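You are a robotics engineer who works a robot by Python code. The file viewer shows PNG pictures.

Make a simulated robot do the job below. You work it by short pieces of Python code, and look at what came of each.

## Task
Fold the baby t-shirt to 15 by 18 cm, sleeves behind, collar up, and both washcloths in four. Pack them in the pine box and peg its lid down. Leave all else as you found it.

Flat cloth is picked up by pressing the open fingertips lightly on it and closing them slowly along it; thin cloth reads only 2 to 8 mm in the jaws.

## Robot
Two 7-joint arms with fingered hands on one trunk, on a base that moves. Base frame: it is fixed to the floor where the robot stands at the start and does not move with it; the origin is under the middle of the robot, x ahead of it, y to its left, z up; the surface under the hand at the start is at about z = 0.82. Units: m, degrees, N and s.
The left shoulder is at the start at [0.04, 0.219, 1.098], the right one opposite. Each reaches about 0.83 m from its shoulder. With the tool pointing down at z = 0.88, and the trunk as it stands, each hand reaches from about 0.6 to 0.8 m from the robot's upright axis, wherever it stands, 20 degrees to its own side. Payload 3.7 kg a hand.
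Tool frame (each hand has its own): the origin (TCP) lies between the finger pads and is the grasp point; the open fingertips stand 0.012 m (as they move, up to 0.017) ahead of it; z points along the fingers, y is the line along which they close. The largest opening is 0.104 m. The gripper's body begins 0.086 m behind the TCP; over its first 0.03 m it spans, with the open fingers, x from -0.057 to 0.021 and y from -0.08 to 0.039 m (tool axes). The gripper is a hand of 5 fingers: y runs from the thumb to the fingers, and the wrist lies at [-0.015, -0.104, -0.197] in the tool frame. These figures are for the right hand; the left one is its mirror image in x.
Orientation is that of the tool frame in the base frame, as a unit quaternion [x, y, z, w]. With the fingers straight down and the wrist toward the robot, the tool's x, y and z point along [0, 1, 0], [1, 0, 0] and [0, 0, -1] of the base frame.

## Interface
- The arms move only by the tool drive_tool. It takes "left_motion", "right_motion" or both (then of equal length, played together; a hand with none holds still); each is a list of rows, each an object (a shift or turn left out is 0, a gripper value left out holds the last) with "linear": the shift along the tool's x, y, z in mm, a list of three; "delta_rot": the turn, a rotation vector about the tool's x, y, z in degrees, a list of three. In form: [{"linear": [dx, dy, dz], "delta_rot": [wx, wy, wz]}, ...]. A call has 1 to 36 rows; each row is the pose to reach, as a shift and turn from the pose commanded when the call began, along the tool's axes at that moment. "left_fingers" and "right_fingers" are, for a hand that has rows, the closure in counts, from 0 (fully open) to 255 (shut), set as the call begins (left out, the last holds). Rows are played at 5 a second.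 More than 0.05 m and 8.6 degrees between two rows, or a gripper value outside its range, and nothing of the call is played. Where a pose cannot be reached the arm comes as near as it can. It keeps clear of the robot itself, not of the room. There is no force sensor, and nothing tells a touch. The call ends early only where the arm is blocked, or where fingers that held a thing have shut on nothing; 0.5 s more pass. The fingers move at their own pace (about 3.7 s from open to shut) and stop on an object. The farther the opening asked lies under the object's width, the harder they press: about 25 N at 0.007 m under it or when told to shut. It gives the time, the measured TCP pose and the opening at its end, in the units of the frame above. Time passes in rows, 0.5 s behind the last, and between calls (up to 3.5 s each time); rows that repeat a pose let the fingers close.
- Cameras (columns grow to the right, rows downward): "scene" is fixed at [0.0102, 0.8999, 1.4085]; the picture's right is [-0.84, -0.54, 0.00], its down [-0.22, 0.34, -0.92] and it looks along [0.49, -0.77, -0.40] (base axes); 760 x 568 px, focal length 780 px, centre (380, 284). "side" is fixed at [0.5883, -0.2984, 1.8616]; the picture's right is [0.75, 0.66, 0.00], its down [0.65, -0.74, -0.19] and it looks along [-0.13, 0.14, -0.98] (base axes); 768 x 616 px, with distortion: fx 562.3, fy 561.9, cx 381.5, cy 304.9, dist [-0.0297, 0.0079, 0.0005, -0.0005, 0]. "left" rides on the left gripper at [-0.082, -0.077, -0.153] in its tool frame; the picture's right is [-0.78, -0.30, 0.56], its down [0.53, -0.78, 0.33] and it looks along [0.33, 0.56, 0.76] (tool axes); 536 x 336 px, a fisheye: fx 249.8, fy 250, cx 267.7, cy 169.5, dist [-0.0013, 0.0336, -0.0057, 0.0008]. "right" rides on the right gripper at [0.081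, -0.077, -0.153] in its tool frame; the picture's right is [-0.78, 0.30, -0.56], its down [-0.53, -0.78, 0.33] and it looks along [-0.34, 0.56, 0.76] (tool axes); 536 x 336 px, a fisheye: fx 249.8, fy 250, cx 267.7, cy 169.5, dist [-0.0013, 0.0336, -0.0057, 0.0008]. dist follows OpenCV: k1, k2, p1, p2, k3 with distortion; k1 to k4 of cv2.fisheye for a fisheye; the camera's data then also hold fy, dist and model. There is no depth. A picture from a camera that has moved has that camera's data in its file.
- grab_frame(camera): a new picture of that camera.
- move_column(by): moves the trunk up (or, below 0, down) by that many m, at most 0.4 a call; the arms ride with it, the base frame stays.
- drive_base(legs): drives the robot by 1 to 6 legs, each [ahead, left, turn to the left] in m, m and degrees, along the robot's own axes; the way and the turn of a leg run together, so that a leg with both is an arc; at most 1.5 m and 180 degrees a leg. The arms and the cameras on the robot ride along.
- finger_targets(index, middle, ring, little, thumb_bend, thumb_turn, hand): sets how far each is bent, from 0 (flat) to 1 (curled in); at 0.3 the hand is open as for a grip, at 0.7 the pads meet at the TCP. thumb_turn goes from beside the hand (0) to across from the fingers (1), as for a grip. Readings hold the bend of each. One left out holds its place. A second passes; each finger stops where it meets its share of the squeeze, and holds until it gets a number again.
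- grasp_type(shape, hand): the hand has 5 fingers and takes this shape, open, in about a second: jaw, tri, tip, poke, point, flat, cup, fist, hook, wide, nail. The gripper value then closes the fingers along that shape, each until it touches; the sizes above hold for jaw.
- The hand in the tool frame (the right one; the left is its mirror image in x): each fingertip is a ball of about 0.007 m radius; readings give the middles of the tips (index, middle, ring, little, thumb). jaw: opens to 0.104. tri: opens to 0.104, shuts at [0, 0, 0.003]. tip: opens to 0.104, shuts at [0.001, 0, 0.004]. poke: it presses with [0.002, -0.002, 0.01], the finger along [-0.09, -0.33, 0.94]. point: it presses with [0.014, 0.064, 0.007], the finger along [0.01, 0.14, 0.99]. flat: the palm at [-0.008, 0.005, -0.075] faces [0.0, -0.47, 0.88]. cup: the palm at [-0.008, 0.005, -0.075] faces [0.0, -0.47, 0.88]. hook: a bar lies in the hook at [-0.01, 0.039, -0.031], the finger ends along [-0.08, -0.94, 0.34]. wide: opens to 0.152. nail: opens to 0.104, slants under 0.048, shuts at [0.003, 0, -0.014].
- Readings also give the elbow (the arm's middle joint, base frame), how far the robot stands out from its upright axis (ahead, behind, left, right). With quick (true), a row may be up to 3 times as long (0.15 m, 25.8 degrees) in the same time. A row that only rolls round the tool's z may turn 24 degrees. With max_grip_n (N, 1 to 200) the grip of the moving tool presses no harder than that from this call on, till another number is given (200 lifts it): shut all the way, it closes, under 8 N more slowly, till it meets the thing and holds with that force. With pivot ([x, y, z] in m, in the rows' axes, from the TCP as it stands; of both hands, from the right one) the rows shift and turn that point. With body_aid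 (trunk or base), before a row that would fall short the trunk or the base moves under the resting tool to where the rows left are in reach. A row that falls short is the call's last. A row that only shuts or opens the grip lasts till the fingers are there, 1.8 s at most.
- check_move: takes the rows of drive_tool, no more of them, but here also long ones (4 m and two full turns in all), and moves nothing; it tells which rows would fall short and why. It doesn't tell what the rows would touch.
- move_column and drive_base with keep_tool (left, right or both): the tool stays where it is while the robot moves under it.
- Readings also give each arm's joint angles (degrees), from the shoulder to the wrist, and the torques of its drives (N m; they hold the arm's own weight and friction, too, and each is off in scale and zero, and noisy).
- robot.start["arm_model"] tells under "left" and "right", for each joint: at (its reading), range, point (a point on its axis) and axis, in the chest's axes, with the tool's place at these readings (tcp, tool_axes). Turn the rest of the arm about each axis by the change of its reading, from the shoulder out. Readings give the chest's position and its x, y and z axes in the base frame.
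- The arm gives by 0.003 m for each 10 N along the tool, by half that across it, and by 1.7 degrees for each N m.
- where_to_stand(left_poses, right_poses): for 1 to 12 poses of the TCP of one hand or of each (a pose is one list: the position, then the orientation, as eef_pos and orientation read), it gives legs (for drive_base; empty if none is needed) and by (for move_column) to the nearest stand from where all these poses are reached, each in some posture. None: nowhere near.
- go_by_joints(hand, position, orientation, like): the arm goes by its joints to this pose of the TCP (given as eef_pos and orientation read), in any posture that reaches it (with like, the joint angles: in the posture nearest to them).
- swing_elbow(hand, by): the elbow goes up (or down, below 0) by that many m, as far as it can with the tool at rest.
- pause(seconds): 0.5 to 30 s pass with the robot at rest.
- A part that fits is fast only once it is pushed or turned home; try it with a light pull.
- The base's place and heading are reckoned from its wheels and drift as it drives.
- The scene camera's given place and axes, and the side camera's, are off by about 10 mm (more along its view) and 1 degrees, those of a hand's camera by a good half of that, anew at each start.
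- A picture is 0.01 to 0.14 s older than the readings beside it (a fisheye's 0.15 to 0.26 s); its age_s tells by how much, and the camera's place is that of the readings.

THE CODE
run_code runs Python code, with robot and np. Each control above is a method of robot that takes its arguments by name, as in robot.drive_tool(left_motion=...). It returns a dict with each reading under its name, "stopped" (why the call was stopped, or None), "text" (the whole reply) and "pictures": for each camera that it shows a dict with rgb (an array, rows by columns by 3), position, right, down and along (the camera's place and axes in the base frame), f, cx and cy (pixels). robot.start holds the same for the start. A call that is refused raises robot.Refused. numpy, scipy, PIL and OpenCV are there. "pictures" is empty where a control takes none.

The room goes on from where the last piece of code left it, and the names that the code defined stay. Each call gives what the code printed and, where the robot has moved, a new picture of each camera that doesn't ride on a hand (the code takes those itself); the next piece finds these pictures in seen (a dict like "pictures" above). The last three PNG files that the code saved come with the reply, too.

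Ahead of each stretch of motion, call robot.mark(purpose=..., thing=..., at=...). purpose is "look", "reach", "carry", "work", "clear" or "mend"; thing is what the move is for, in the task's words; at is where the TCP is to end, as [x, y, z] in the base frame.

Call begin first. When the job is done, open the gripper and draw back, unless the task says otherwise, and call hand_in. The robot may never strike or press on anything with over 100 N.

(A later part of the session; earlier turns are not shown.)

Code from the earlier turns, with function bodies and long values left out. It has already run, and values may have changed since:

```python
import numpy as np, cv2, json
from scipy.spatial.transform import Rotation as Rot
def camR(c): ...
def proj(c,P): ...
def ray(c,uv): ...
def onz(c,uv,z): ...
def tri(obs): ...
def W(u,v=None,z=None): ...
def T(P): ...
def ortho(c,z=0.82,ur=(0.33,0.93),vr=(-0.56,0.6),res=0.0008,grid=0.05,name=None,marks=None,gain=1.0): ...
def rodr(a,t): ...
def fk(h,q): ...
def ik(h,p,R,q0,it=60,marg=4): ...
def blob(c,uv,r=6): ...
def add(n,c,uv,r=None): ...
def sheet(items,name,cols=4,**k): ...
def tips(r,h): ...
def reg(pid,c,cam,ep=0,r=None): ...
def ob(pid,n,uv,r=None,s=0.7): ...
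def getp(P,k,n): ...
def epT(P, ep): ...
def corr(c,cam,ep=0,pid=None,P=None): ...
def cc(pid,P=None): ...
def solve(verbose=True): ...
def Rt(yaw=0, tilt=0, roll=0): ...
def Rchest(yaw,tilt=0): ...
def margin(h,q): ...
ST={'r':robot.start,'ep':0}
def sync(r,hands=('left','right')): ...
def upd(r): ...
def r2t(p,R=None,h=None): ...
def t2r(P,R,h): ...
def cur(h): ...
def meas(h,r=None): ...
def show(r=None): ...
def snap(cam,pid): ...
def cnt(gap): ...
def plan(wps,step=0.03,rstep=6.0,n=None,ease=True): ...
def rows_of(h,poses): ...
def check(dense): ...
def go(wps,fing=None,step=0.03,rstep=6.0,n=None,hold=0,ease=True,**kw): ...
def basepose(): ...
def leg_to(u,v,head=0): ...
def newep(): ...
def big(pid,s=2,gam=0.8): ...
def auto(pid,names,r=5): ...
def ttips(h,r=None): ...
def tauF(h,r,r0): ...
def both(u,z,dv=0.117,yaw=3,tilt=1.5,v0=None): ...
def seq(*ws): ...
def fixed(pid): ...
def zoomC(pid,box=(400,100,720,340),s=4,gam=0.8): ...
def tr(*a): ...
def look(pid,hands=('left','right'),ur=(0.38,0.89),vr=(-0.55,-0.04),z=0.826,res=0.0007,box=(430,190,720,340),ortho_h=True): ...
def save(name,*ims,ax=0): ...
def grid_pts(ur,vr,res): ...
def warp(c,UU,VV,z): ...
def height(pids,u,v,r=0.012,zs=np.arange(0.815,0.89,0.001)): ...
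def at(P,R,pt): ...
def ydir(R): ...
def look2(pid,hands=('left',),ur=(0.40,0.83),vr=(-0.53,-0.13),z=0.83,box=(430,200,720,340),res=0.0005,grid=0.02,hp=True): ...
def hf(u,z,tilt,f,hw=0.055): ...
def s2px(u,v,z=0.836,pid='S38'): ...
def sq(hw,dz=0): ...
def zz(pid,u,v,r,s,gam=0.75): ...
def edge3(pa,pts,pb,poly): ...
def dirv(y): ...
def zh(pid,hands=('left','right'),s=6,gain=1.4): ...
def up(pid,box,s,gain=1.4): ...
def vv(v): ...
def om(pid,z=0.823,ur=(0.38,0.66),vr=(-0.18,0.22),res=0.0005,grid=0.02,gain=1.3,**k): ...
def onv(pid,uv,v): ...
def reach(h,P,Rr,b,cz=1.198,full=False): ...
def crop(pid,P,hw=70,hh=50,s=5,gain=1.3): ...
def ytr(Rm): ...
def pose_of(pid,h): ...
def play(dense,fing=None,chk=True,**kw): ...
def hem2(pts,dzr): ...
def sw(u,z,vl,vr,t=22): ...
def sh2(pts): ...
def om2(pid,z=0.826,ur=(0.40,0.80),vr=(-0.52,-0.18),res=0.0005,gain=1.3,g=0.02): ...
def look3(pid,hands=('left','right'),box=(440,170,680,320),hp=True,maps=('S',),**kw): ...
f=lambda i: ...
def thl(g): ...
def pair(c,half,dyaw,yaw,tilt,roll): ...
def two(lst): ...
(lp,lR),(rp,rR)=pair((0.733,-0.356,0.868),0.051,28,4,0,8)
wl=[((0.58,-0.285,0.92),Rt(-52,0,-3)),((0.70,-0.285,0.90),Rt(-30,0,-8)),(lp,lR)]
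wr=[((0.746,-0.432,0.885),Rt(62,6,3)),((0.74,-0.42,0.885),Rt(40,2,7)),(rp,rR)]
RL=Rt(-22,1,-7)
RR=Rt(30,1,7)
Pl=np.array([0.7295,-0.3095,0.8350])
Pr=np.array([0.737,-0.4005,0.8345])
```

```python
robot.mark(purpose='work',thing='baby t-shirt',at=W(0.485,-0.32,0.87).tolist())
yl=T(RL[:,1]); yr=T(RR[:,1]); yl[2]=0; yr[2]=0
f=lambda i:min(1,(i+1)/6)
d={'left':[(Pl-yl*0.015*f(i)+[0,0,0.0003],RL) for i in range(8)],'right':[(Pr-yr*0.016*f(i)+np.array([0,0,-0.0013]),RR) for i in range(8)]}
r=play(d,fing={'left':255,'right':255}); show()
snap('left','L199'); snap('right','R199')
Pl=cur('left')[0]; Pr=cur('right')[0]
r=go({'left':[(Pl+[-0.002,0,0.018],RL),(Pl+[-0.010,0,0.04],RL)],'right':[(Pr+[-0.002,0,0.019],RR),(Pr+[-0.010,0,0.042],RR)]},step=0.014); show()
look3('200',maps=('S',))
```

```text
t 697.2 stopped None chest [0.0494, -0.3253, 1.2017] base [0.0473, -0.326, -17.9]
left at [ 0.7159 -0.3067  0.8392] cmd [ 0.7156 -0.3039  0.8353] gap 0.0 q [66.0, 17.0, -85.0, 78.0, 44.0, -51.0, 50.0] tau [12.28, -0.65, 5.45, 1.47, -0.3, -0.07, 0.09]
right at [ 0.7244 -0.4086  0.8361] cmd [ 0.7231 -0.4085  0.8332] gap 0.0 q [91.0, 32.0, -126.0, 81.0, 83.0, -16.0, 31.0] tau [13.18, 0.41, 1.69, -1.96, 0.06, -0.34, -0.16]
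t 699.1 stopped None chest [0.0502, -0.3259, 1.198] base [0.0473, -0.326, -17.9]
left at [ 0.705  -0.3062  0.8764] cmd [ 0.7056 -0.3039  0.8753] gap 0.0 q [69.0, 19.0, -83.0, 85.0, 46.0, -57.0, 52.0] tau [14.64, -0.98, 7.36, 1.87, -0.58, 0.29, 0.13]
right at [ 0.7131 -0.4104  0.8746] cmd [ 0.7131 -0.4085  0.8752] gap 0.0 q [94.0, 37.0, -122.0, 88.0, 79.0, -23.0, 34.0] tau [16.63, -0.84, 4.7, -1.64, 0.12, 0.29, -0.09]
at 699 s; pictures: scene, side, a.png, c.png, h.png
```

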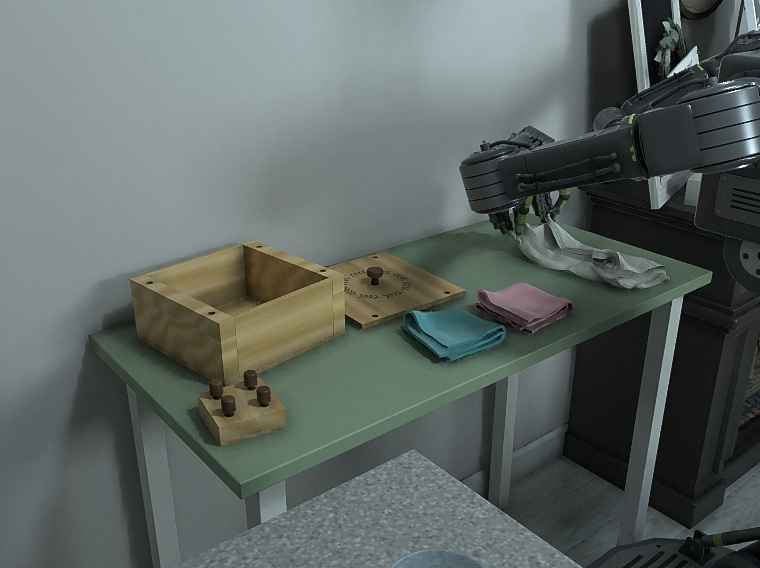

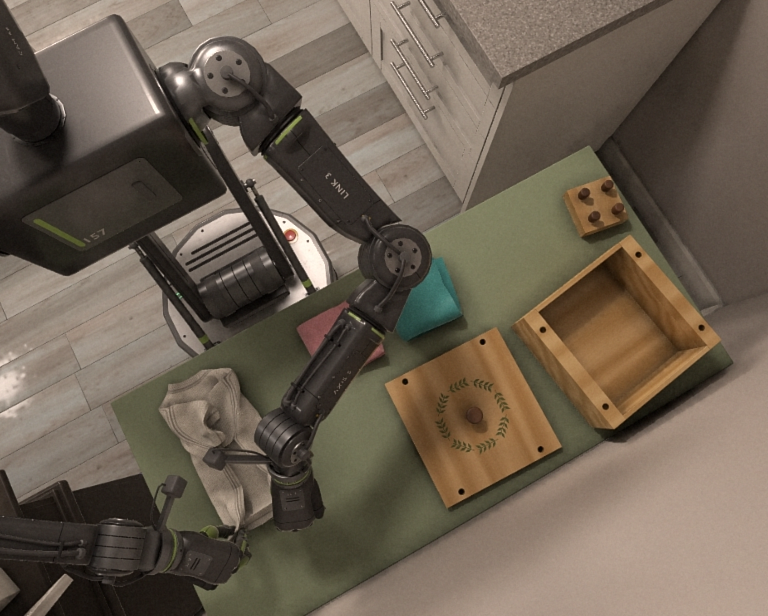

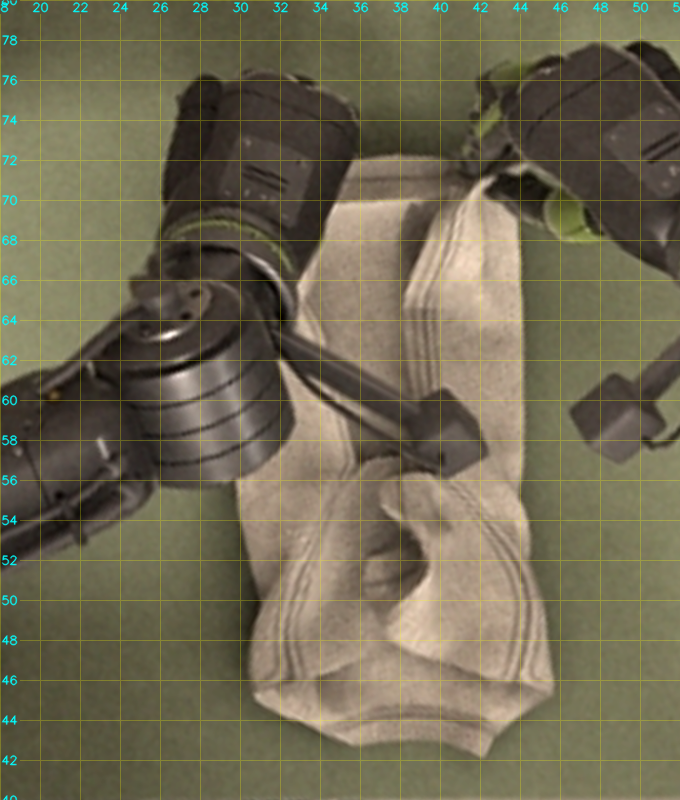

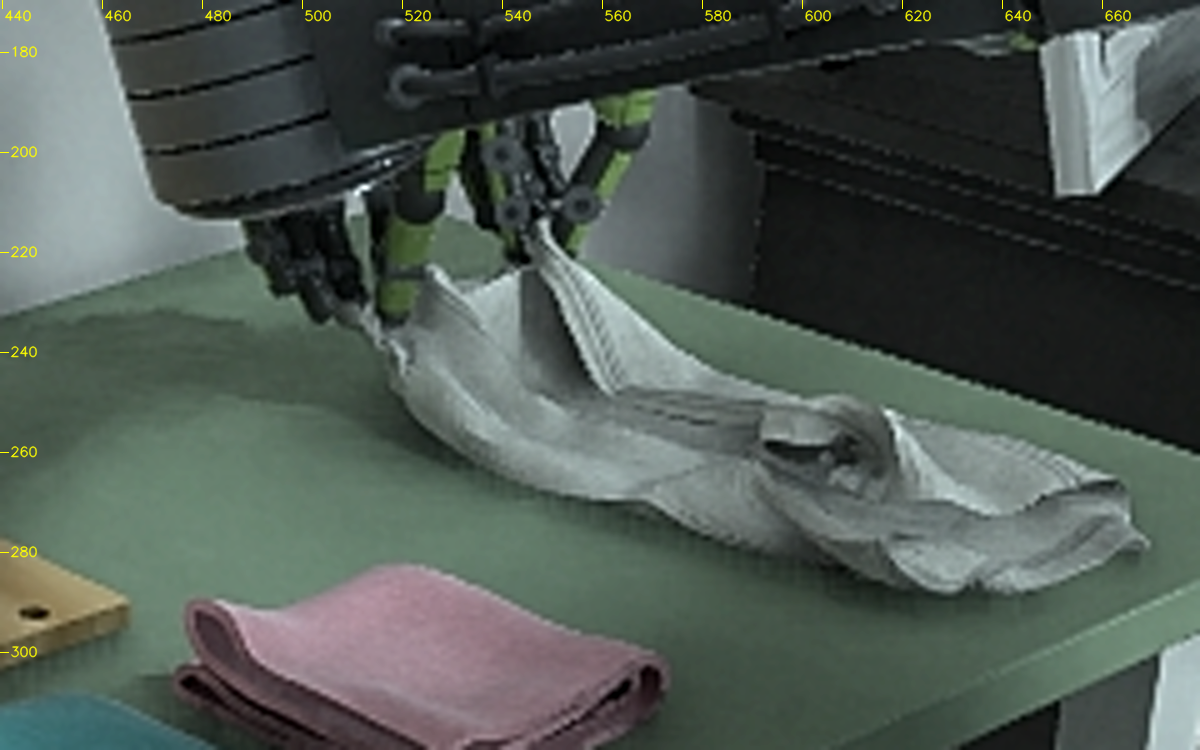

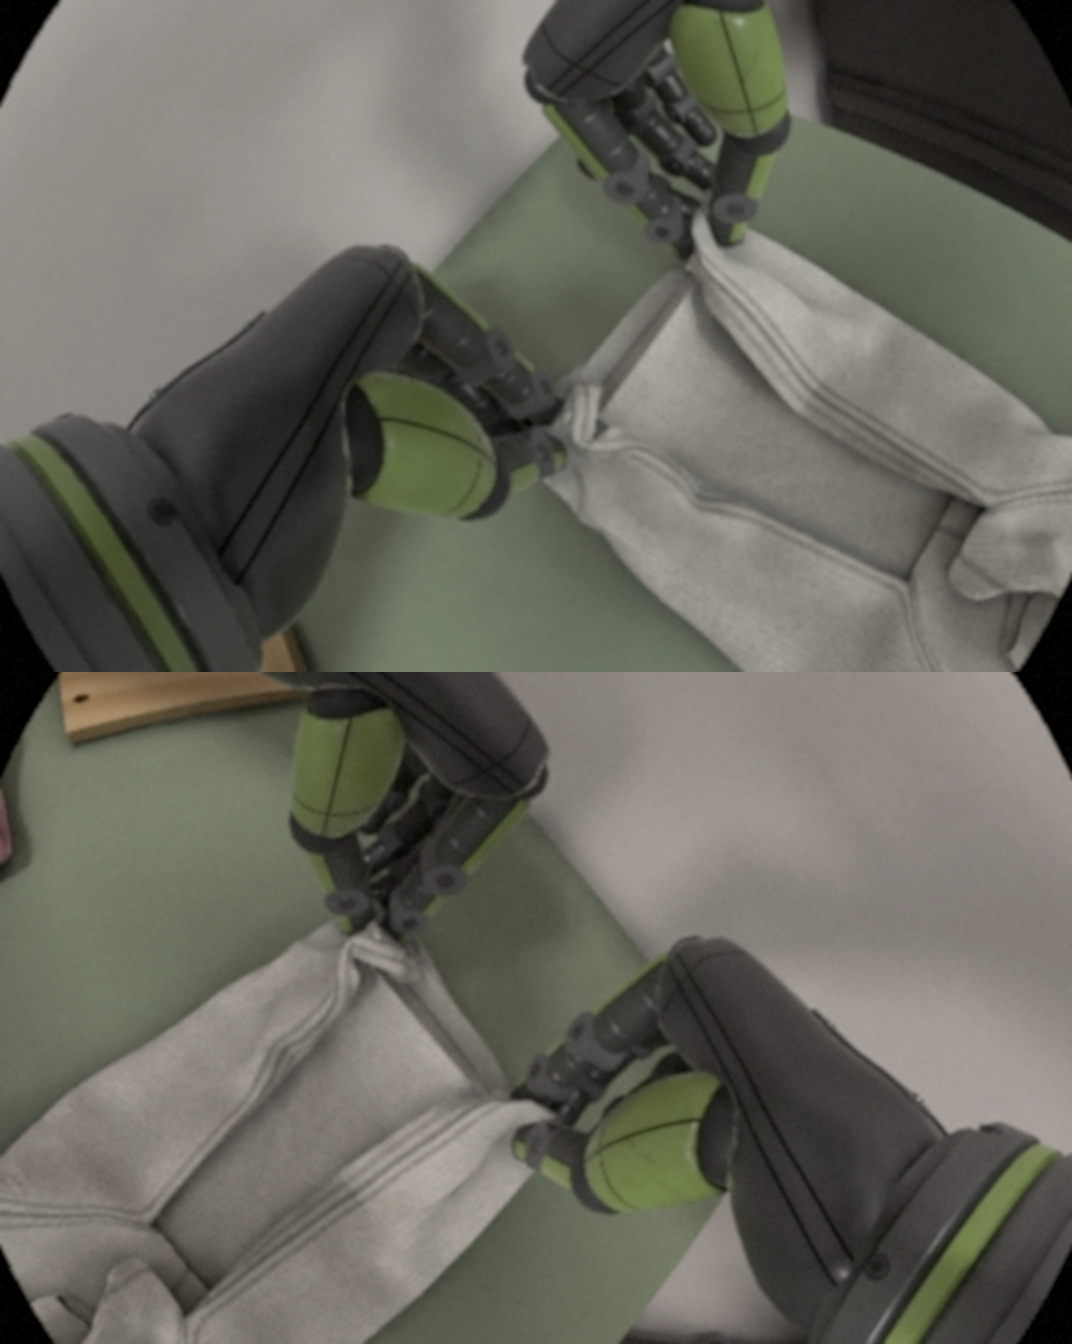

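```python
w=two([((0.68,-0.359,0.905),0.0525,26,4,0,7),((0.63,-0.364,0.925),0.0525,27,4,0,7),((0.57,-0.369,0.921),0.0525,28,4,0,7),((0.525,-0.373,0.897),0.0525,29,4,0,7),((0.502,-0.375,0.876),0.0525,30,4,0,7)])
r=go(w,step=0.02); show()
look3('201',maps=('S','L','R'),z=0.835,ur=(0.40,0.66),vr=(-0.49,-0.26),res=0.0004)
```

```text
t 702.5 stopped None chest [0.0484, -0.3258, 1.1991] base [0.0473, -0.326, -17.9]
left at [ 0.4982 -0.3246  0.8771] cmd [ 0.4983 -0.3226  0.876 ] gap 0.0 q [62.0, 23.0, -91.0, 124.0, 28.0, -79.0, 78.0] tau [10.43, -2.09, 6.46, 2.43, -0.63, 0.12, 0.07]
right at [ 0.5046 -0.4292  0.8755] cmd [ 0.5057 -0.4274  0.876 ] gap 0.0 q [90.0, 62.0, -122.0, 133.0, 35.0, -38.0, 64.0] tau [9.59, 0.08, 3.86, 1.01, -0.09, 0.12, -0.11]
at 703 s; pictures: scene, side, a.png, c.png, h.png
```

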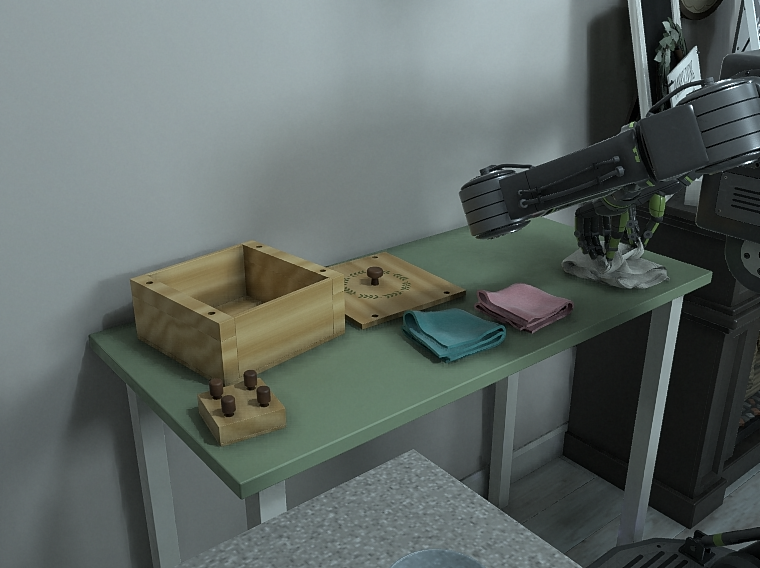

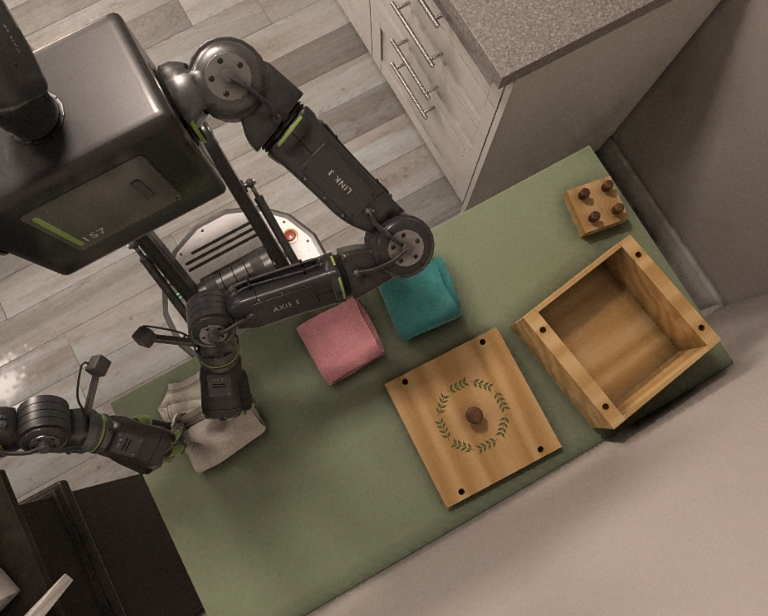

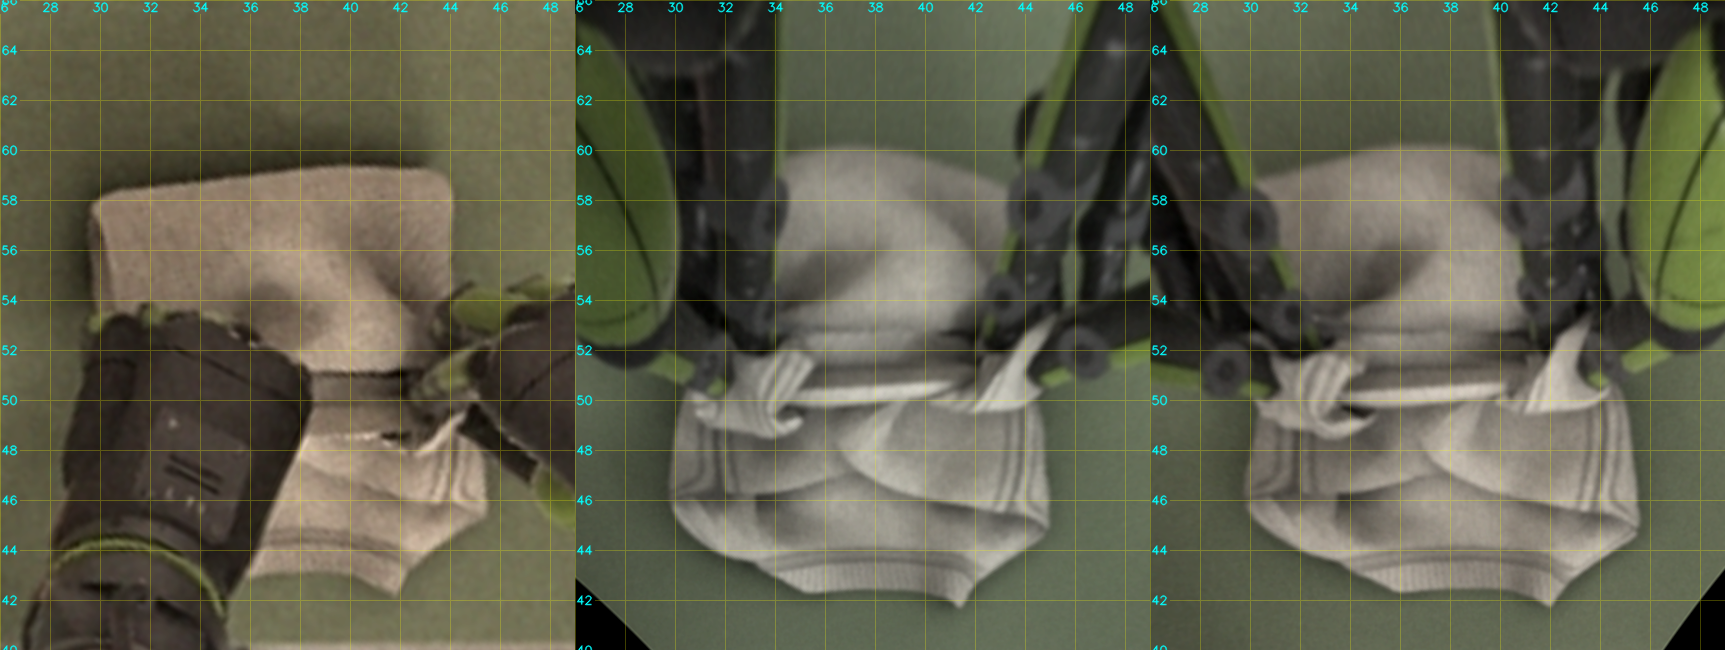

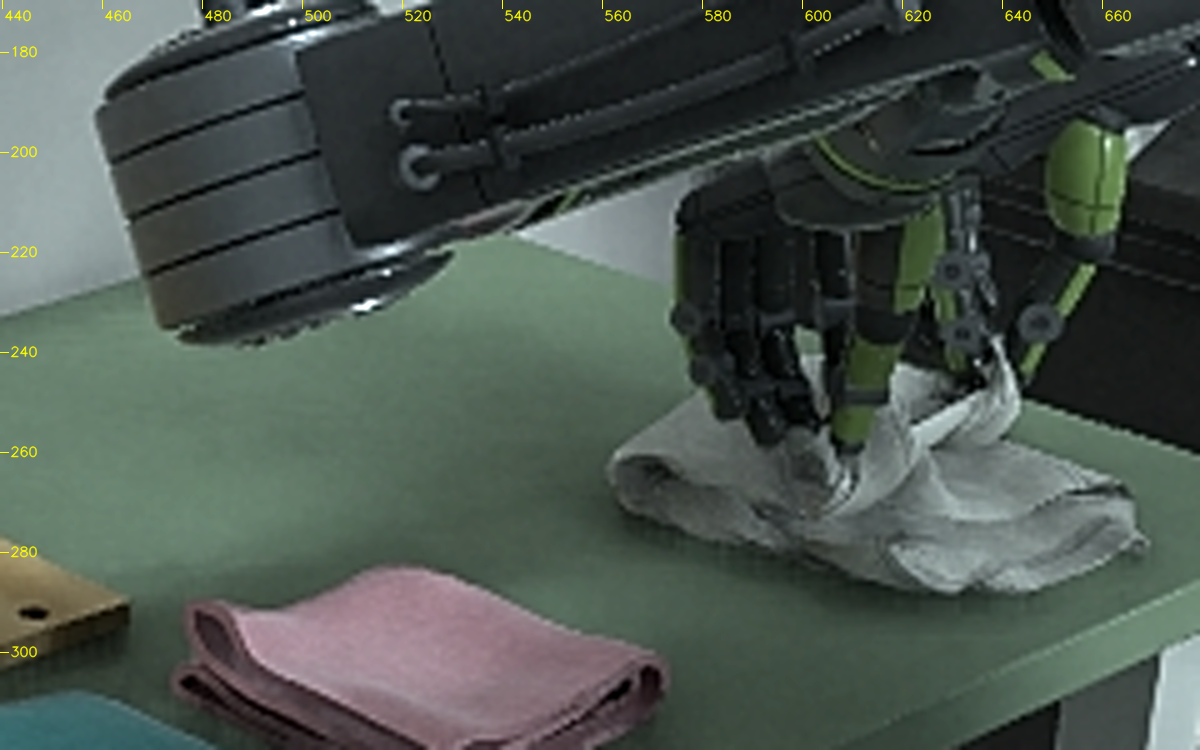

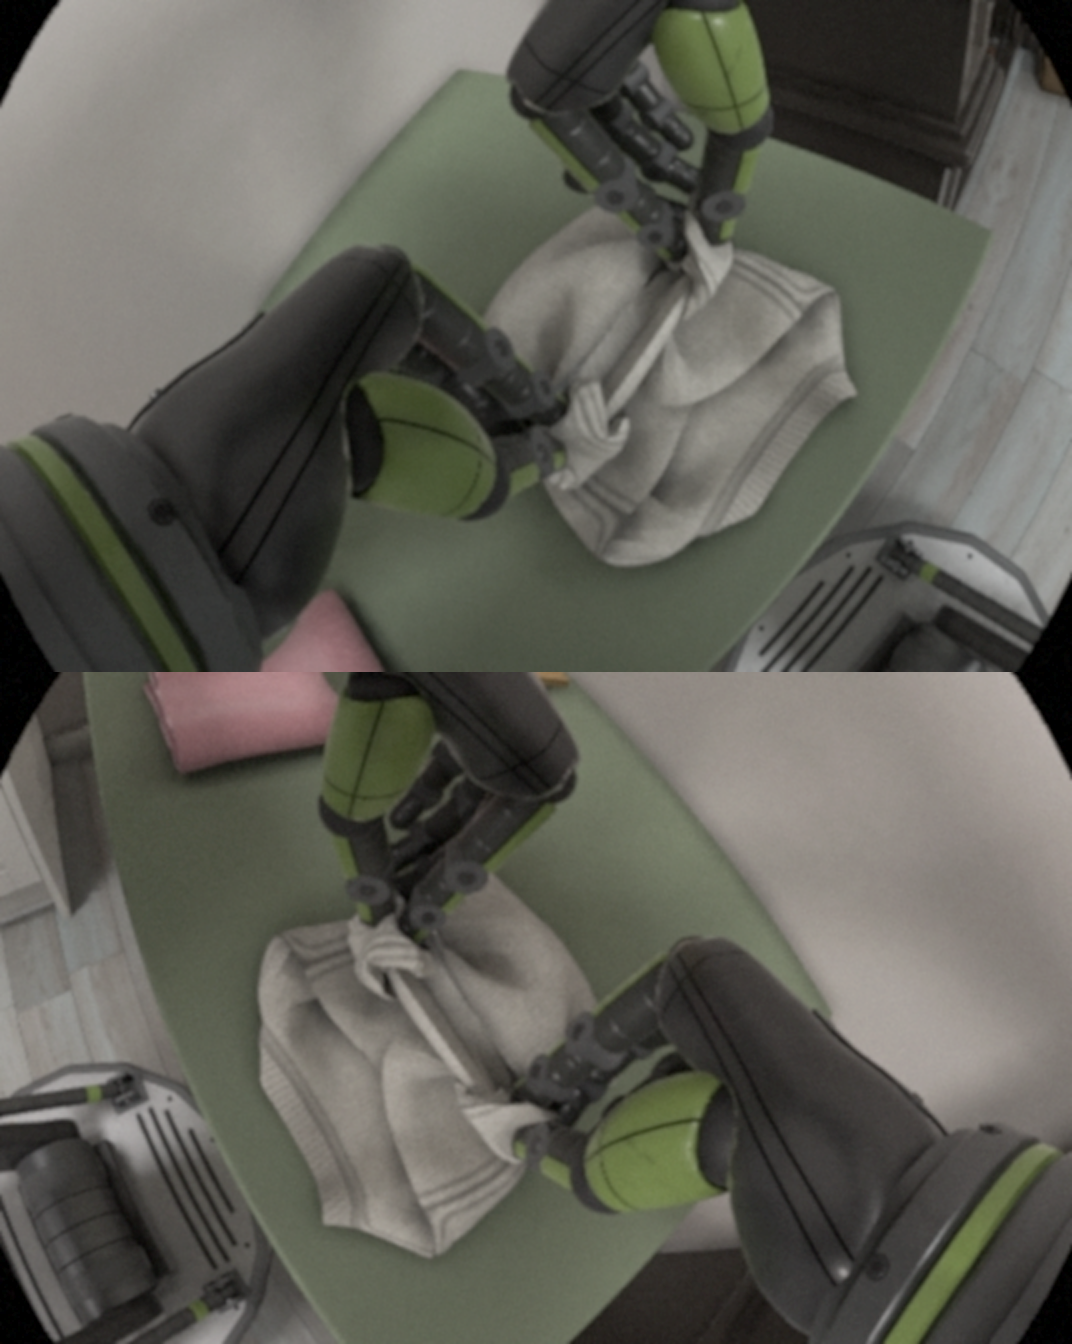

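```python
robot.mark(purpose='work',thing='baby t-shirt',at=W(0.513,-0.322,0.864).tolist())
wl=[((0.514,-0.321,0.863),Rt(-26,-3,-7))]; wr=[((0.515,-0.428,0.866),Rt(34,-3,7))]
r=go({'left':wl,'right':wr},n=4,ease=False)
robot.mark(purpose='clear',thing='baby t-shirt',at=W(0.57,-0.31,0.895).tolist())
d={h:[cur(h)]*8 for h in ('left','right')}
r=play(d,fing={'left':cnt(0.03),'right':cnt(0.03)})
robot.mark(purpose='reach',thing='baby t-shirt',at=W(0.575,-0.312,0.895).tolist())
w=two([((0.516,-0.374,0.89),0.054,30,4,-2,7),((0.548,-0.371,0.90),0.055,28,4,0,7),((0.578,-0.368,0.892),0.055,26,4,0,7)])
r=go(w,step=0.02,fing={'left':cnt(0.044),'right':cnt(0.044)}); show()
look3('202',maps=('S','L','R'),z=0.835,ur=(0.40,0.66),vr=(-0.49,-0.26),res=0.0004)
```

```text
t 709.0 stopped None chest [0.0488, -0.3257, 1.1981] base [0.0473, -0.326, -17.9]
left at [ 0.574  -0.3151  0.8928] cmd [ 0.5742 -0.3131  0.892 ] gap 0.043 q [66.0, 24.0, -86.0, 114.0, 36.0, -73.0, 72.0] tau [12.26, -2.36, 7.37, 1.96, -0.76, 0.35, 0.15]
right at [ 0.5811 -0.4247  0.8916] cmd [ 0.5818 -0.4229  0.892 ] gap 0.0444 q [96.0, 54.0, -121.0, 120.0, 49.0, -35.0, 60.0] tau [11.99, -1.22, 4.77, 0.07, -0.13, 0.38, -0.03]
at 709 s; pictures: scene, side, a.png, c.png, h.png
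```

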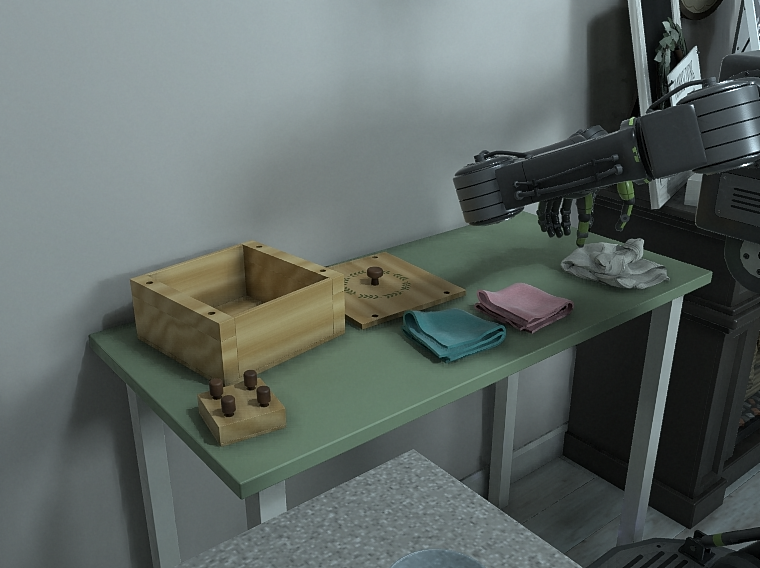

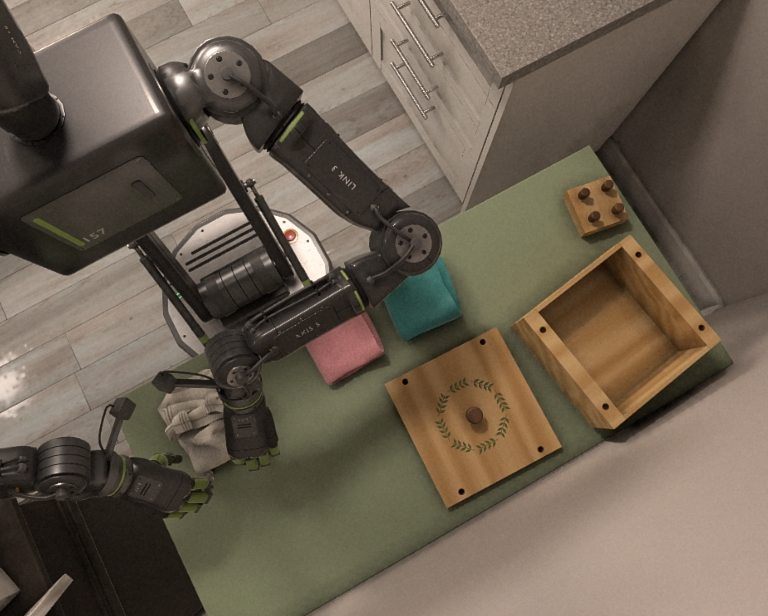

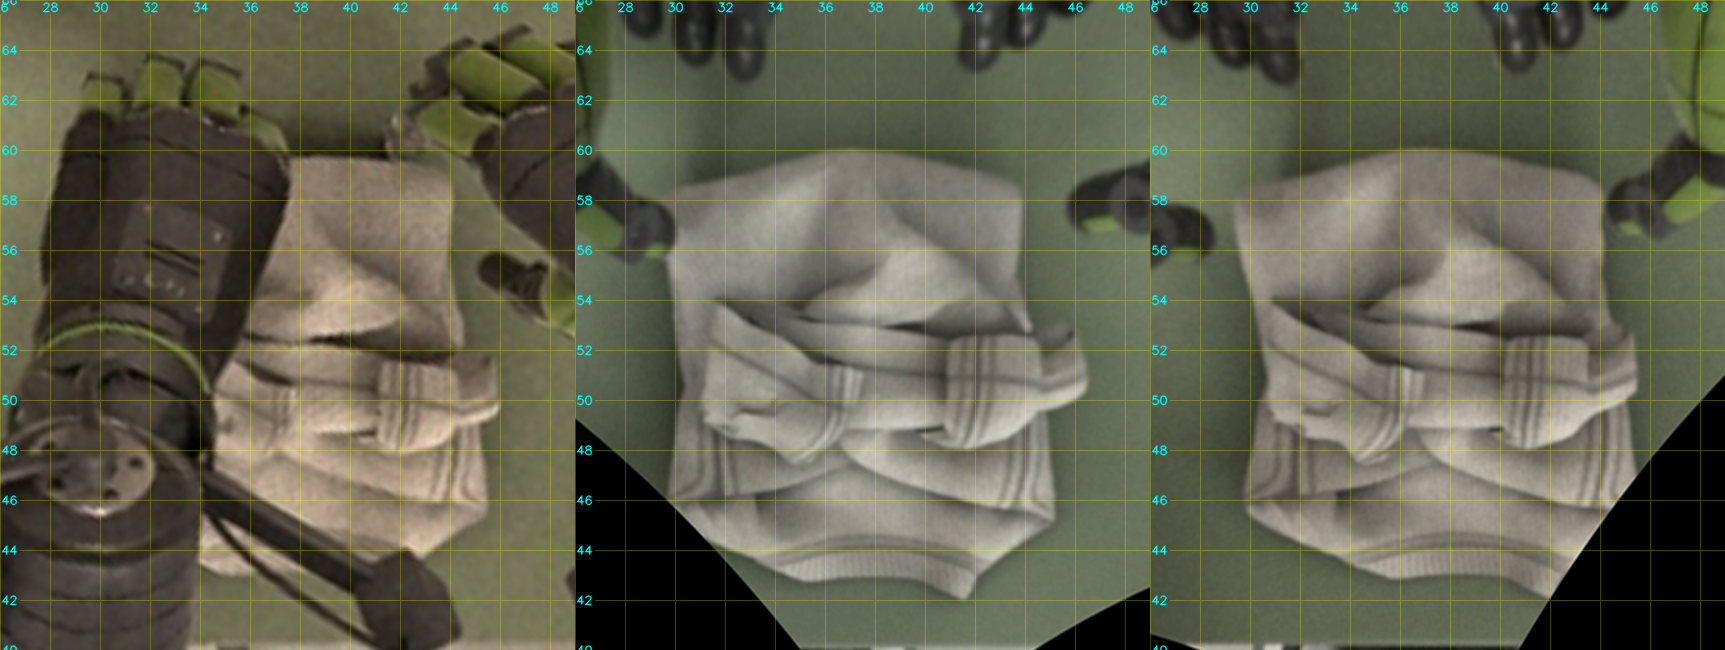

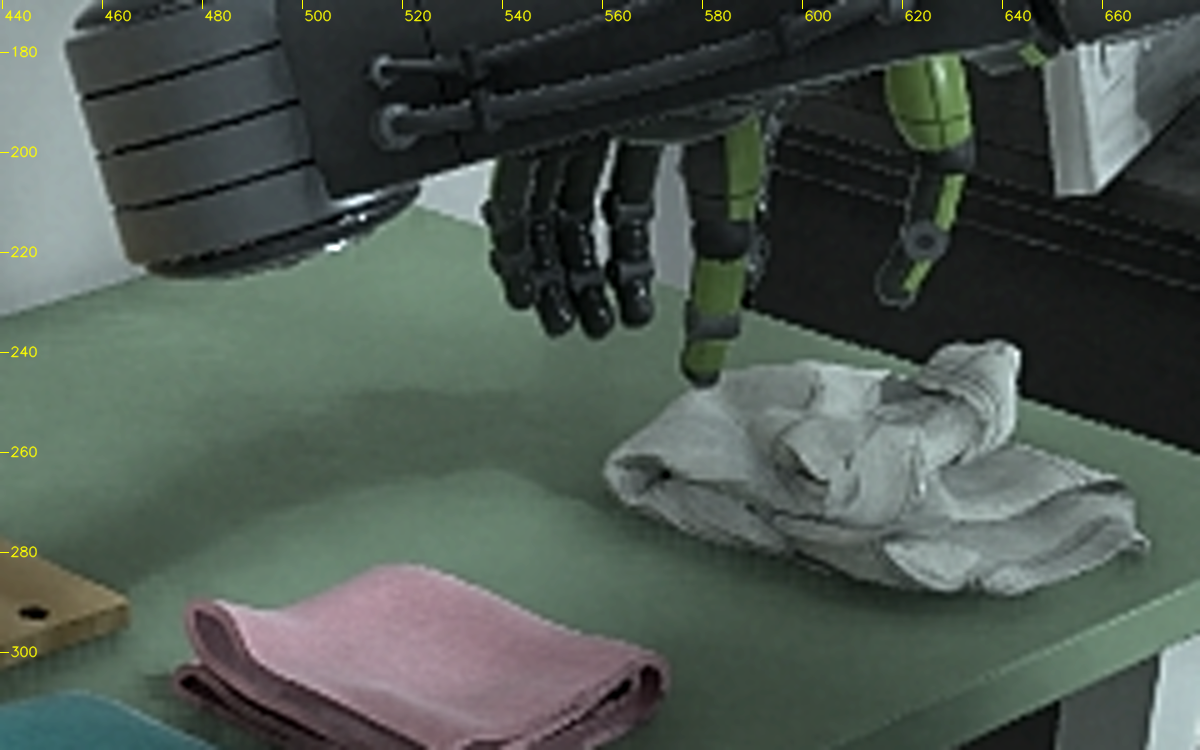

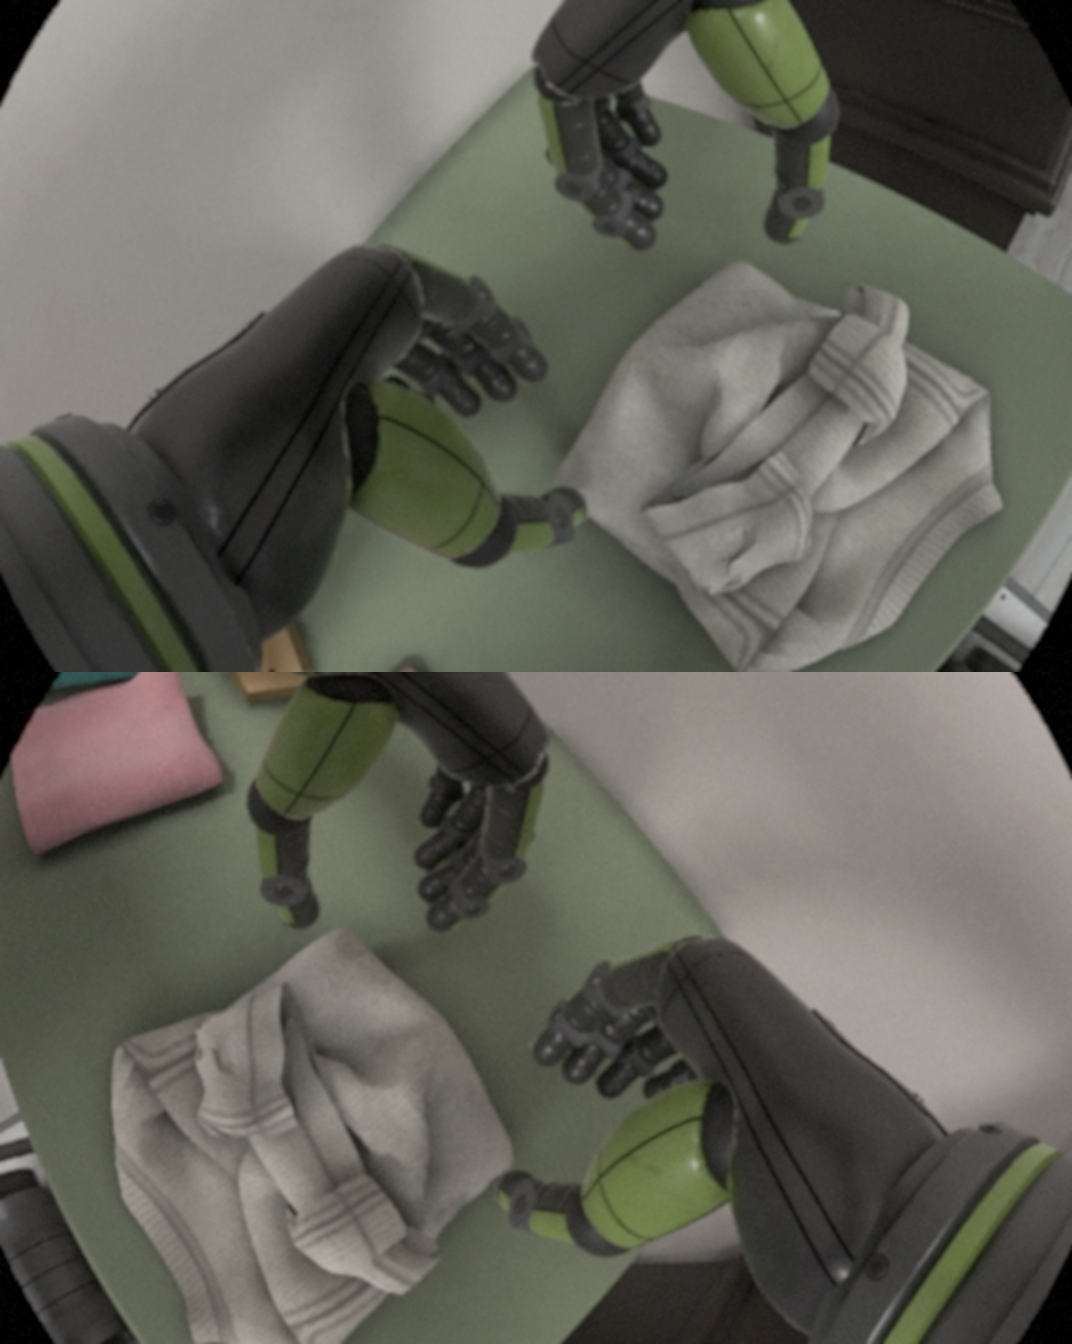

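```python
save('a.png',up('L202',(270,120,510,336),4,1.3),up('R202',(40,120,280,336),4,1.3),ax=1)
save('c.png',up('C202',(555,230,675,295),12,1.3))
```

```text
at 709 s; pictures: a.png, c.png
```

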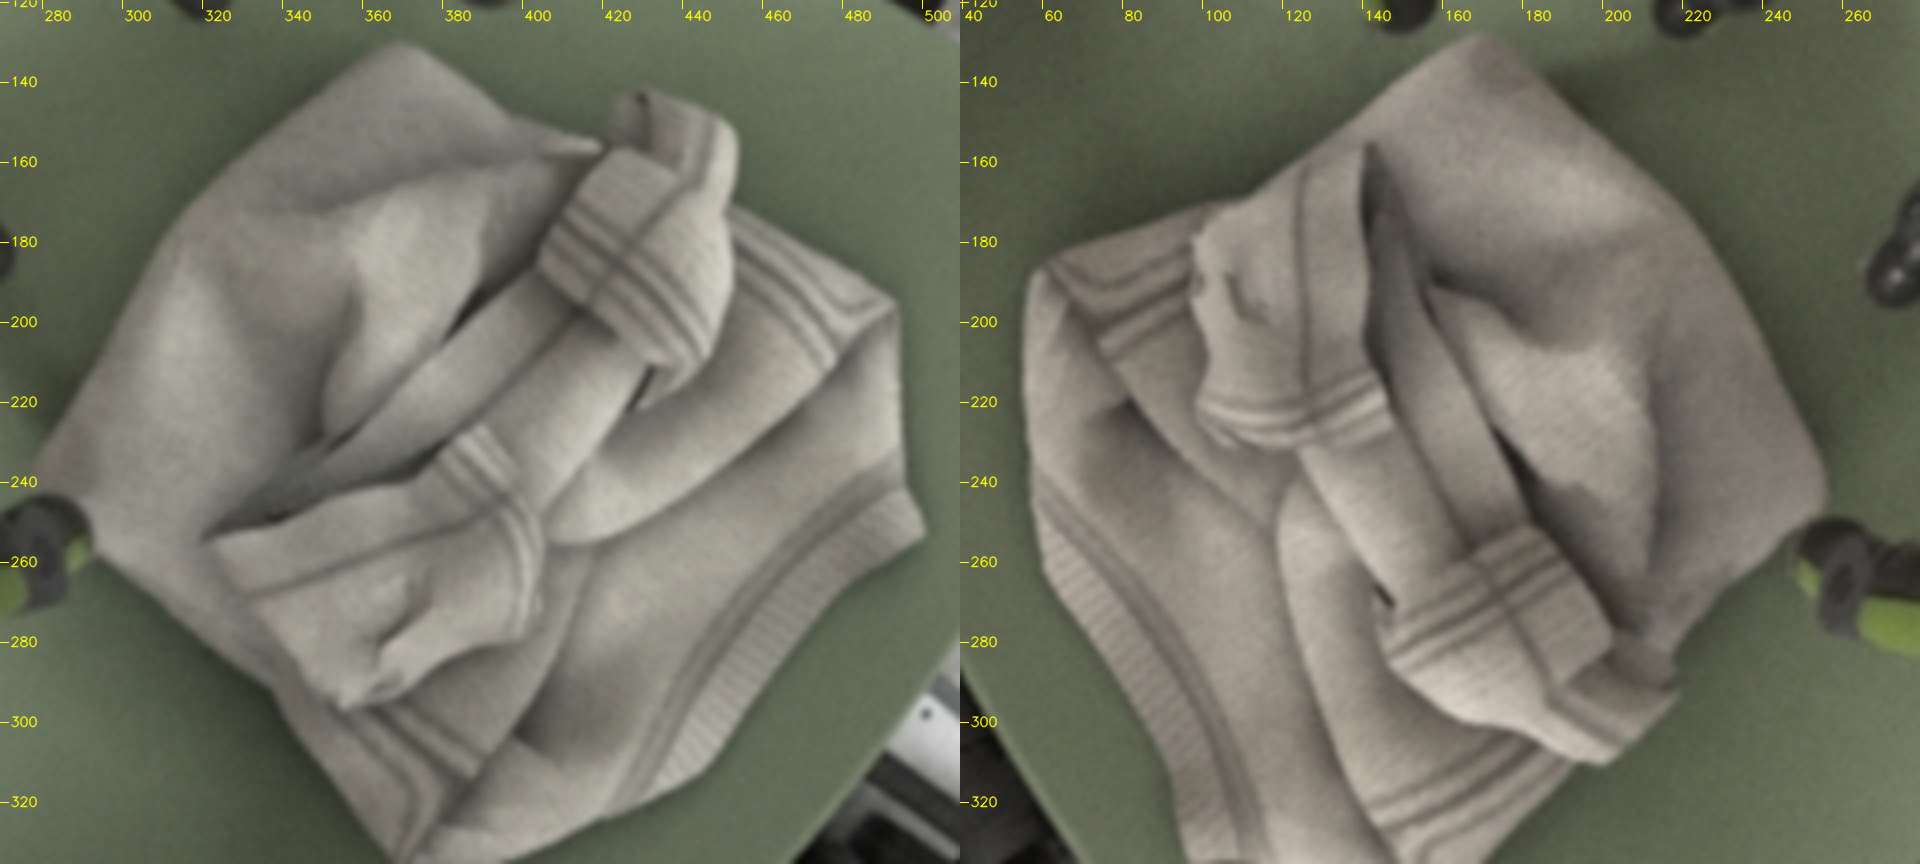

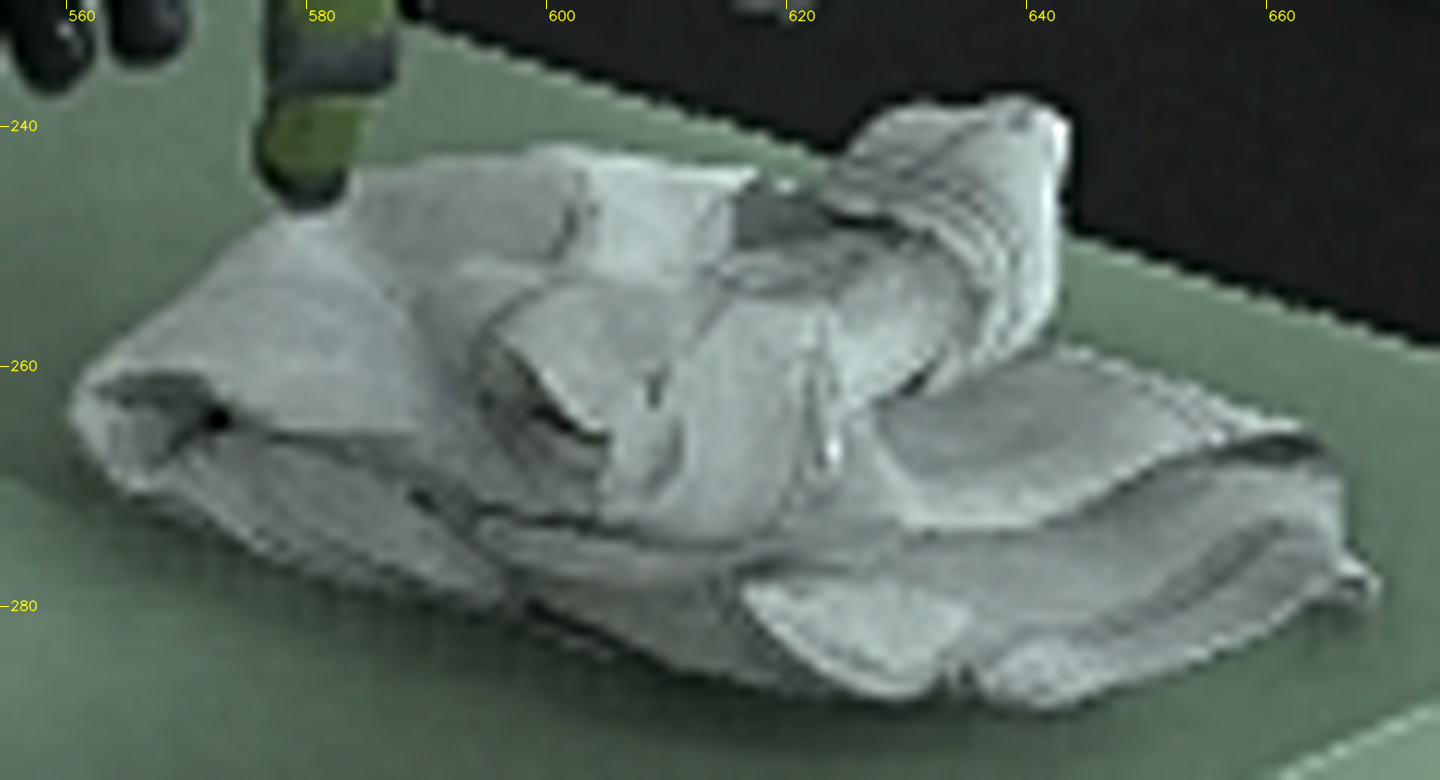

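```python
for n,a,b in [('L corner',(321,255),(141,156)),('L flap tip',(388,225),(148,224)),('R flap inner',(404,185),(183,251)),('R flap outer',(425,157),(202,278)),('R corner',(431,143),(218,292)),('L crease',(355,296),(98,180)),('L crease in',(400,279),(99,221)),('R crease in',(433,211),(146,274)),('mid edge',(381,203),(173,226)),('fold L',(277,240),(168,130)),('fold R',(368,131),(255,241)),('fold mid',(316,174),(221,172)),('collar R',(501,253),None)]:
    if b: print(n,end=' '); tr(('L202',a),('R202',b))
```

```text
L corner [ 0.5328 -0.3195  0.8598] [[-0.1, -0.1], [-0.1, 0.0]]
L flap tip [ 0.5092 -0.3714  0.8566] [[0.1, 0.1], [0.1, -0.1]]
R flap inner [ 0.5196 -0.404   0.8573] [[-0.5, -0.4], [-0.5, 0.4]]
R flap outer [ 0.5164 -0.428   0.8711] [[-0.5, -0.3], [-0.5, 0.4]]
R corner [ 0.5208 -0.4453  0.8627] [[-0.7, -0.4], [-0.6, 0.5]]
L crease [ 0.492  -0.3128  0.8406] [[-0.0, -0.0], [-0.0, 0.0]]
L crease in [ 0.4756 -0.3471  0.848 ] [[-0.7, -0.6], [-0.7, 0.4]]
R crease in [ 0.487  -0.4021  0.8548] [[1.3, 0.8], [1.2, -1.1]]
mid edge [ 0.5267 -0.3826  0.8494] [[-0.0, -0.0], [-0.0, 0.0]]
fold L [ 0.5777 -0.2971  0.8395] [[1.7, 1.1], [1.4, -1.3]]
fold R [ 0.5877 -0.4373  0.8312] [[-0.4, -0.3], [-0.4, 0.3]]
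fold mid [ 0.5872 -0.3663  0.8584] [[-1.0, -0.8], [-1.0, 0.7]]
at 709 s; pictures: none, as the robot has not moved
```

```python
def tp(h,g):
    a=np.array([[0.006,g/2+0.007,0.004],[-0.011,g/2+0.007,0.004],[-0.028,g/2+0.008,0],[-0.043,g/2+0.007,-0.016],[0,-g/2-0.008,0.003],[0.081,-0.077,-0.153],[0.024,g/4+0.045,-0.06]])
    if h=='left': a[:,0]*=-1
    return a
def Rp(yaw,d,pitch,roll,h):
    sg=-1 if h=='left' else 1
    s=W(-np.sin(np.radians(yaw)),np.cos(np.radians(yaw)),0)
    return Rot.from_rotvec(-s*np.radians(pitch)).as_matrix()@Rt(yaw+sg*d,0,sg*roll)
def pts_of(h,P,R,g): return np.array([np.array(P)+T(R@p) for p in tp(h,g)])
g=0.06
RLk=Rp(4,22,-20,1,'left'); RRk=Rp(4,22,-20,1,'right')
pathL=[(0.562,-0.324,0.872),(0.556,-0.325,0.848),(0.535,-0.326,0.848),(0.508,-0.328,0.860),(0.48,-0.330,0.866),(0.452,-0.332,0.856)]
pathR=[(0.556,-0.420,0.874),(0.548,-0.421,0.849),(0.528,-0.422,0.850),(0.505,-0.424,0.864),(0.48,-0.426,0.870),(0.454,-0.428,0.858)]
wl=[at(p,RLk,tp('left',g)[1]) for p in pathL]; wr=[at(p,RRk,tp('right',g)[1]) for p in pathR]
print(pts_of('left',*wl[1],g)); print(pts_of('right',*wr[1],g))
print(check(plan({'left':wl,'right':wr},step=0.015)))
```

```text
[[ 0.5512 -0.3411  0.8505]
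 [ 0.556  -0.325   0.848 ]
 [ 0.563  -0.309   0.849 ]
 [ 0.5719 -0.2938  0.8621]
 [ 0.4861 -0.3119  0.8743]
 [ 0.4825 -0.3703  1.0446]
 [ 0.5889 -0.3628  0.9058]]
[[ 0.541  -0.4057  0.8515]
 [ 0.548  -0.421   0.849 ]
 [ 0.5572 -0.4358  0.85  ]
 [ 0.5681 -0.4497  0.8631]
 [ 0.4806 -0.4437  0.8753]
 [ 0.4689 -0.3864  1.0456]
 [ 0.5753 -0.379   0.9068]]
every row is in reach
left fingertips at the last pose, as now bent (base frame): [[0.303, -0.479, 0.863], [0.312, -0.465, 0.86], [0.324, -0.452, 0.861], [0.337, -0.442, 0.87], [0.262, -0.44, 0.881]]
right fingertips at the last pose, as now bent (base frame): [[0.282, -0.544, 0.861], [0.284, -0.561, 0.858], [0.288, -0.577, 0.859], [0.294, -0.594, 0.868], [0.228, -0.559, 0.879]]
at 709 s; pictures: scene, side
```

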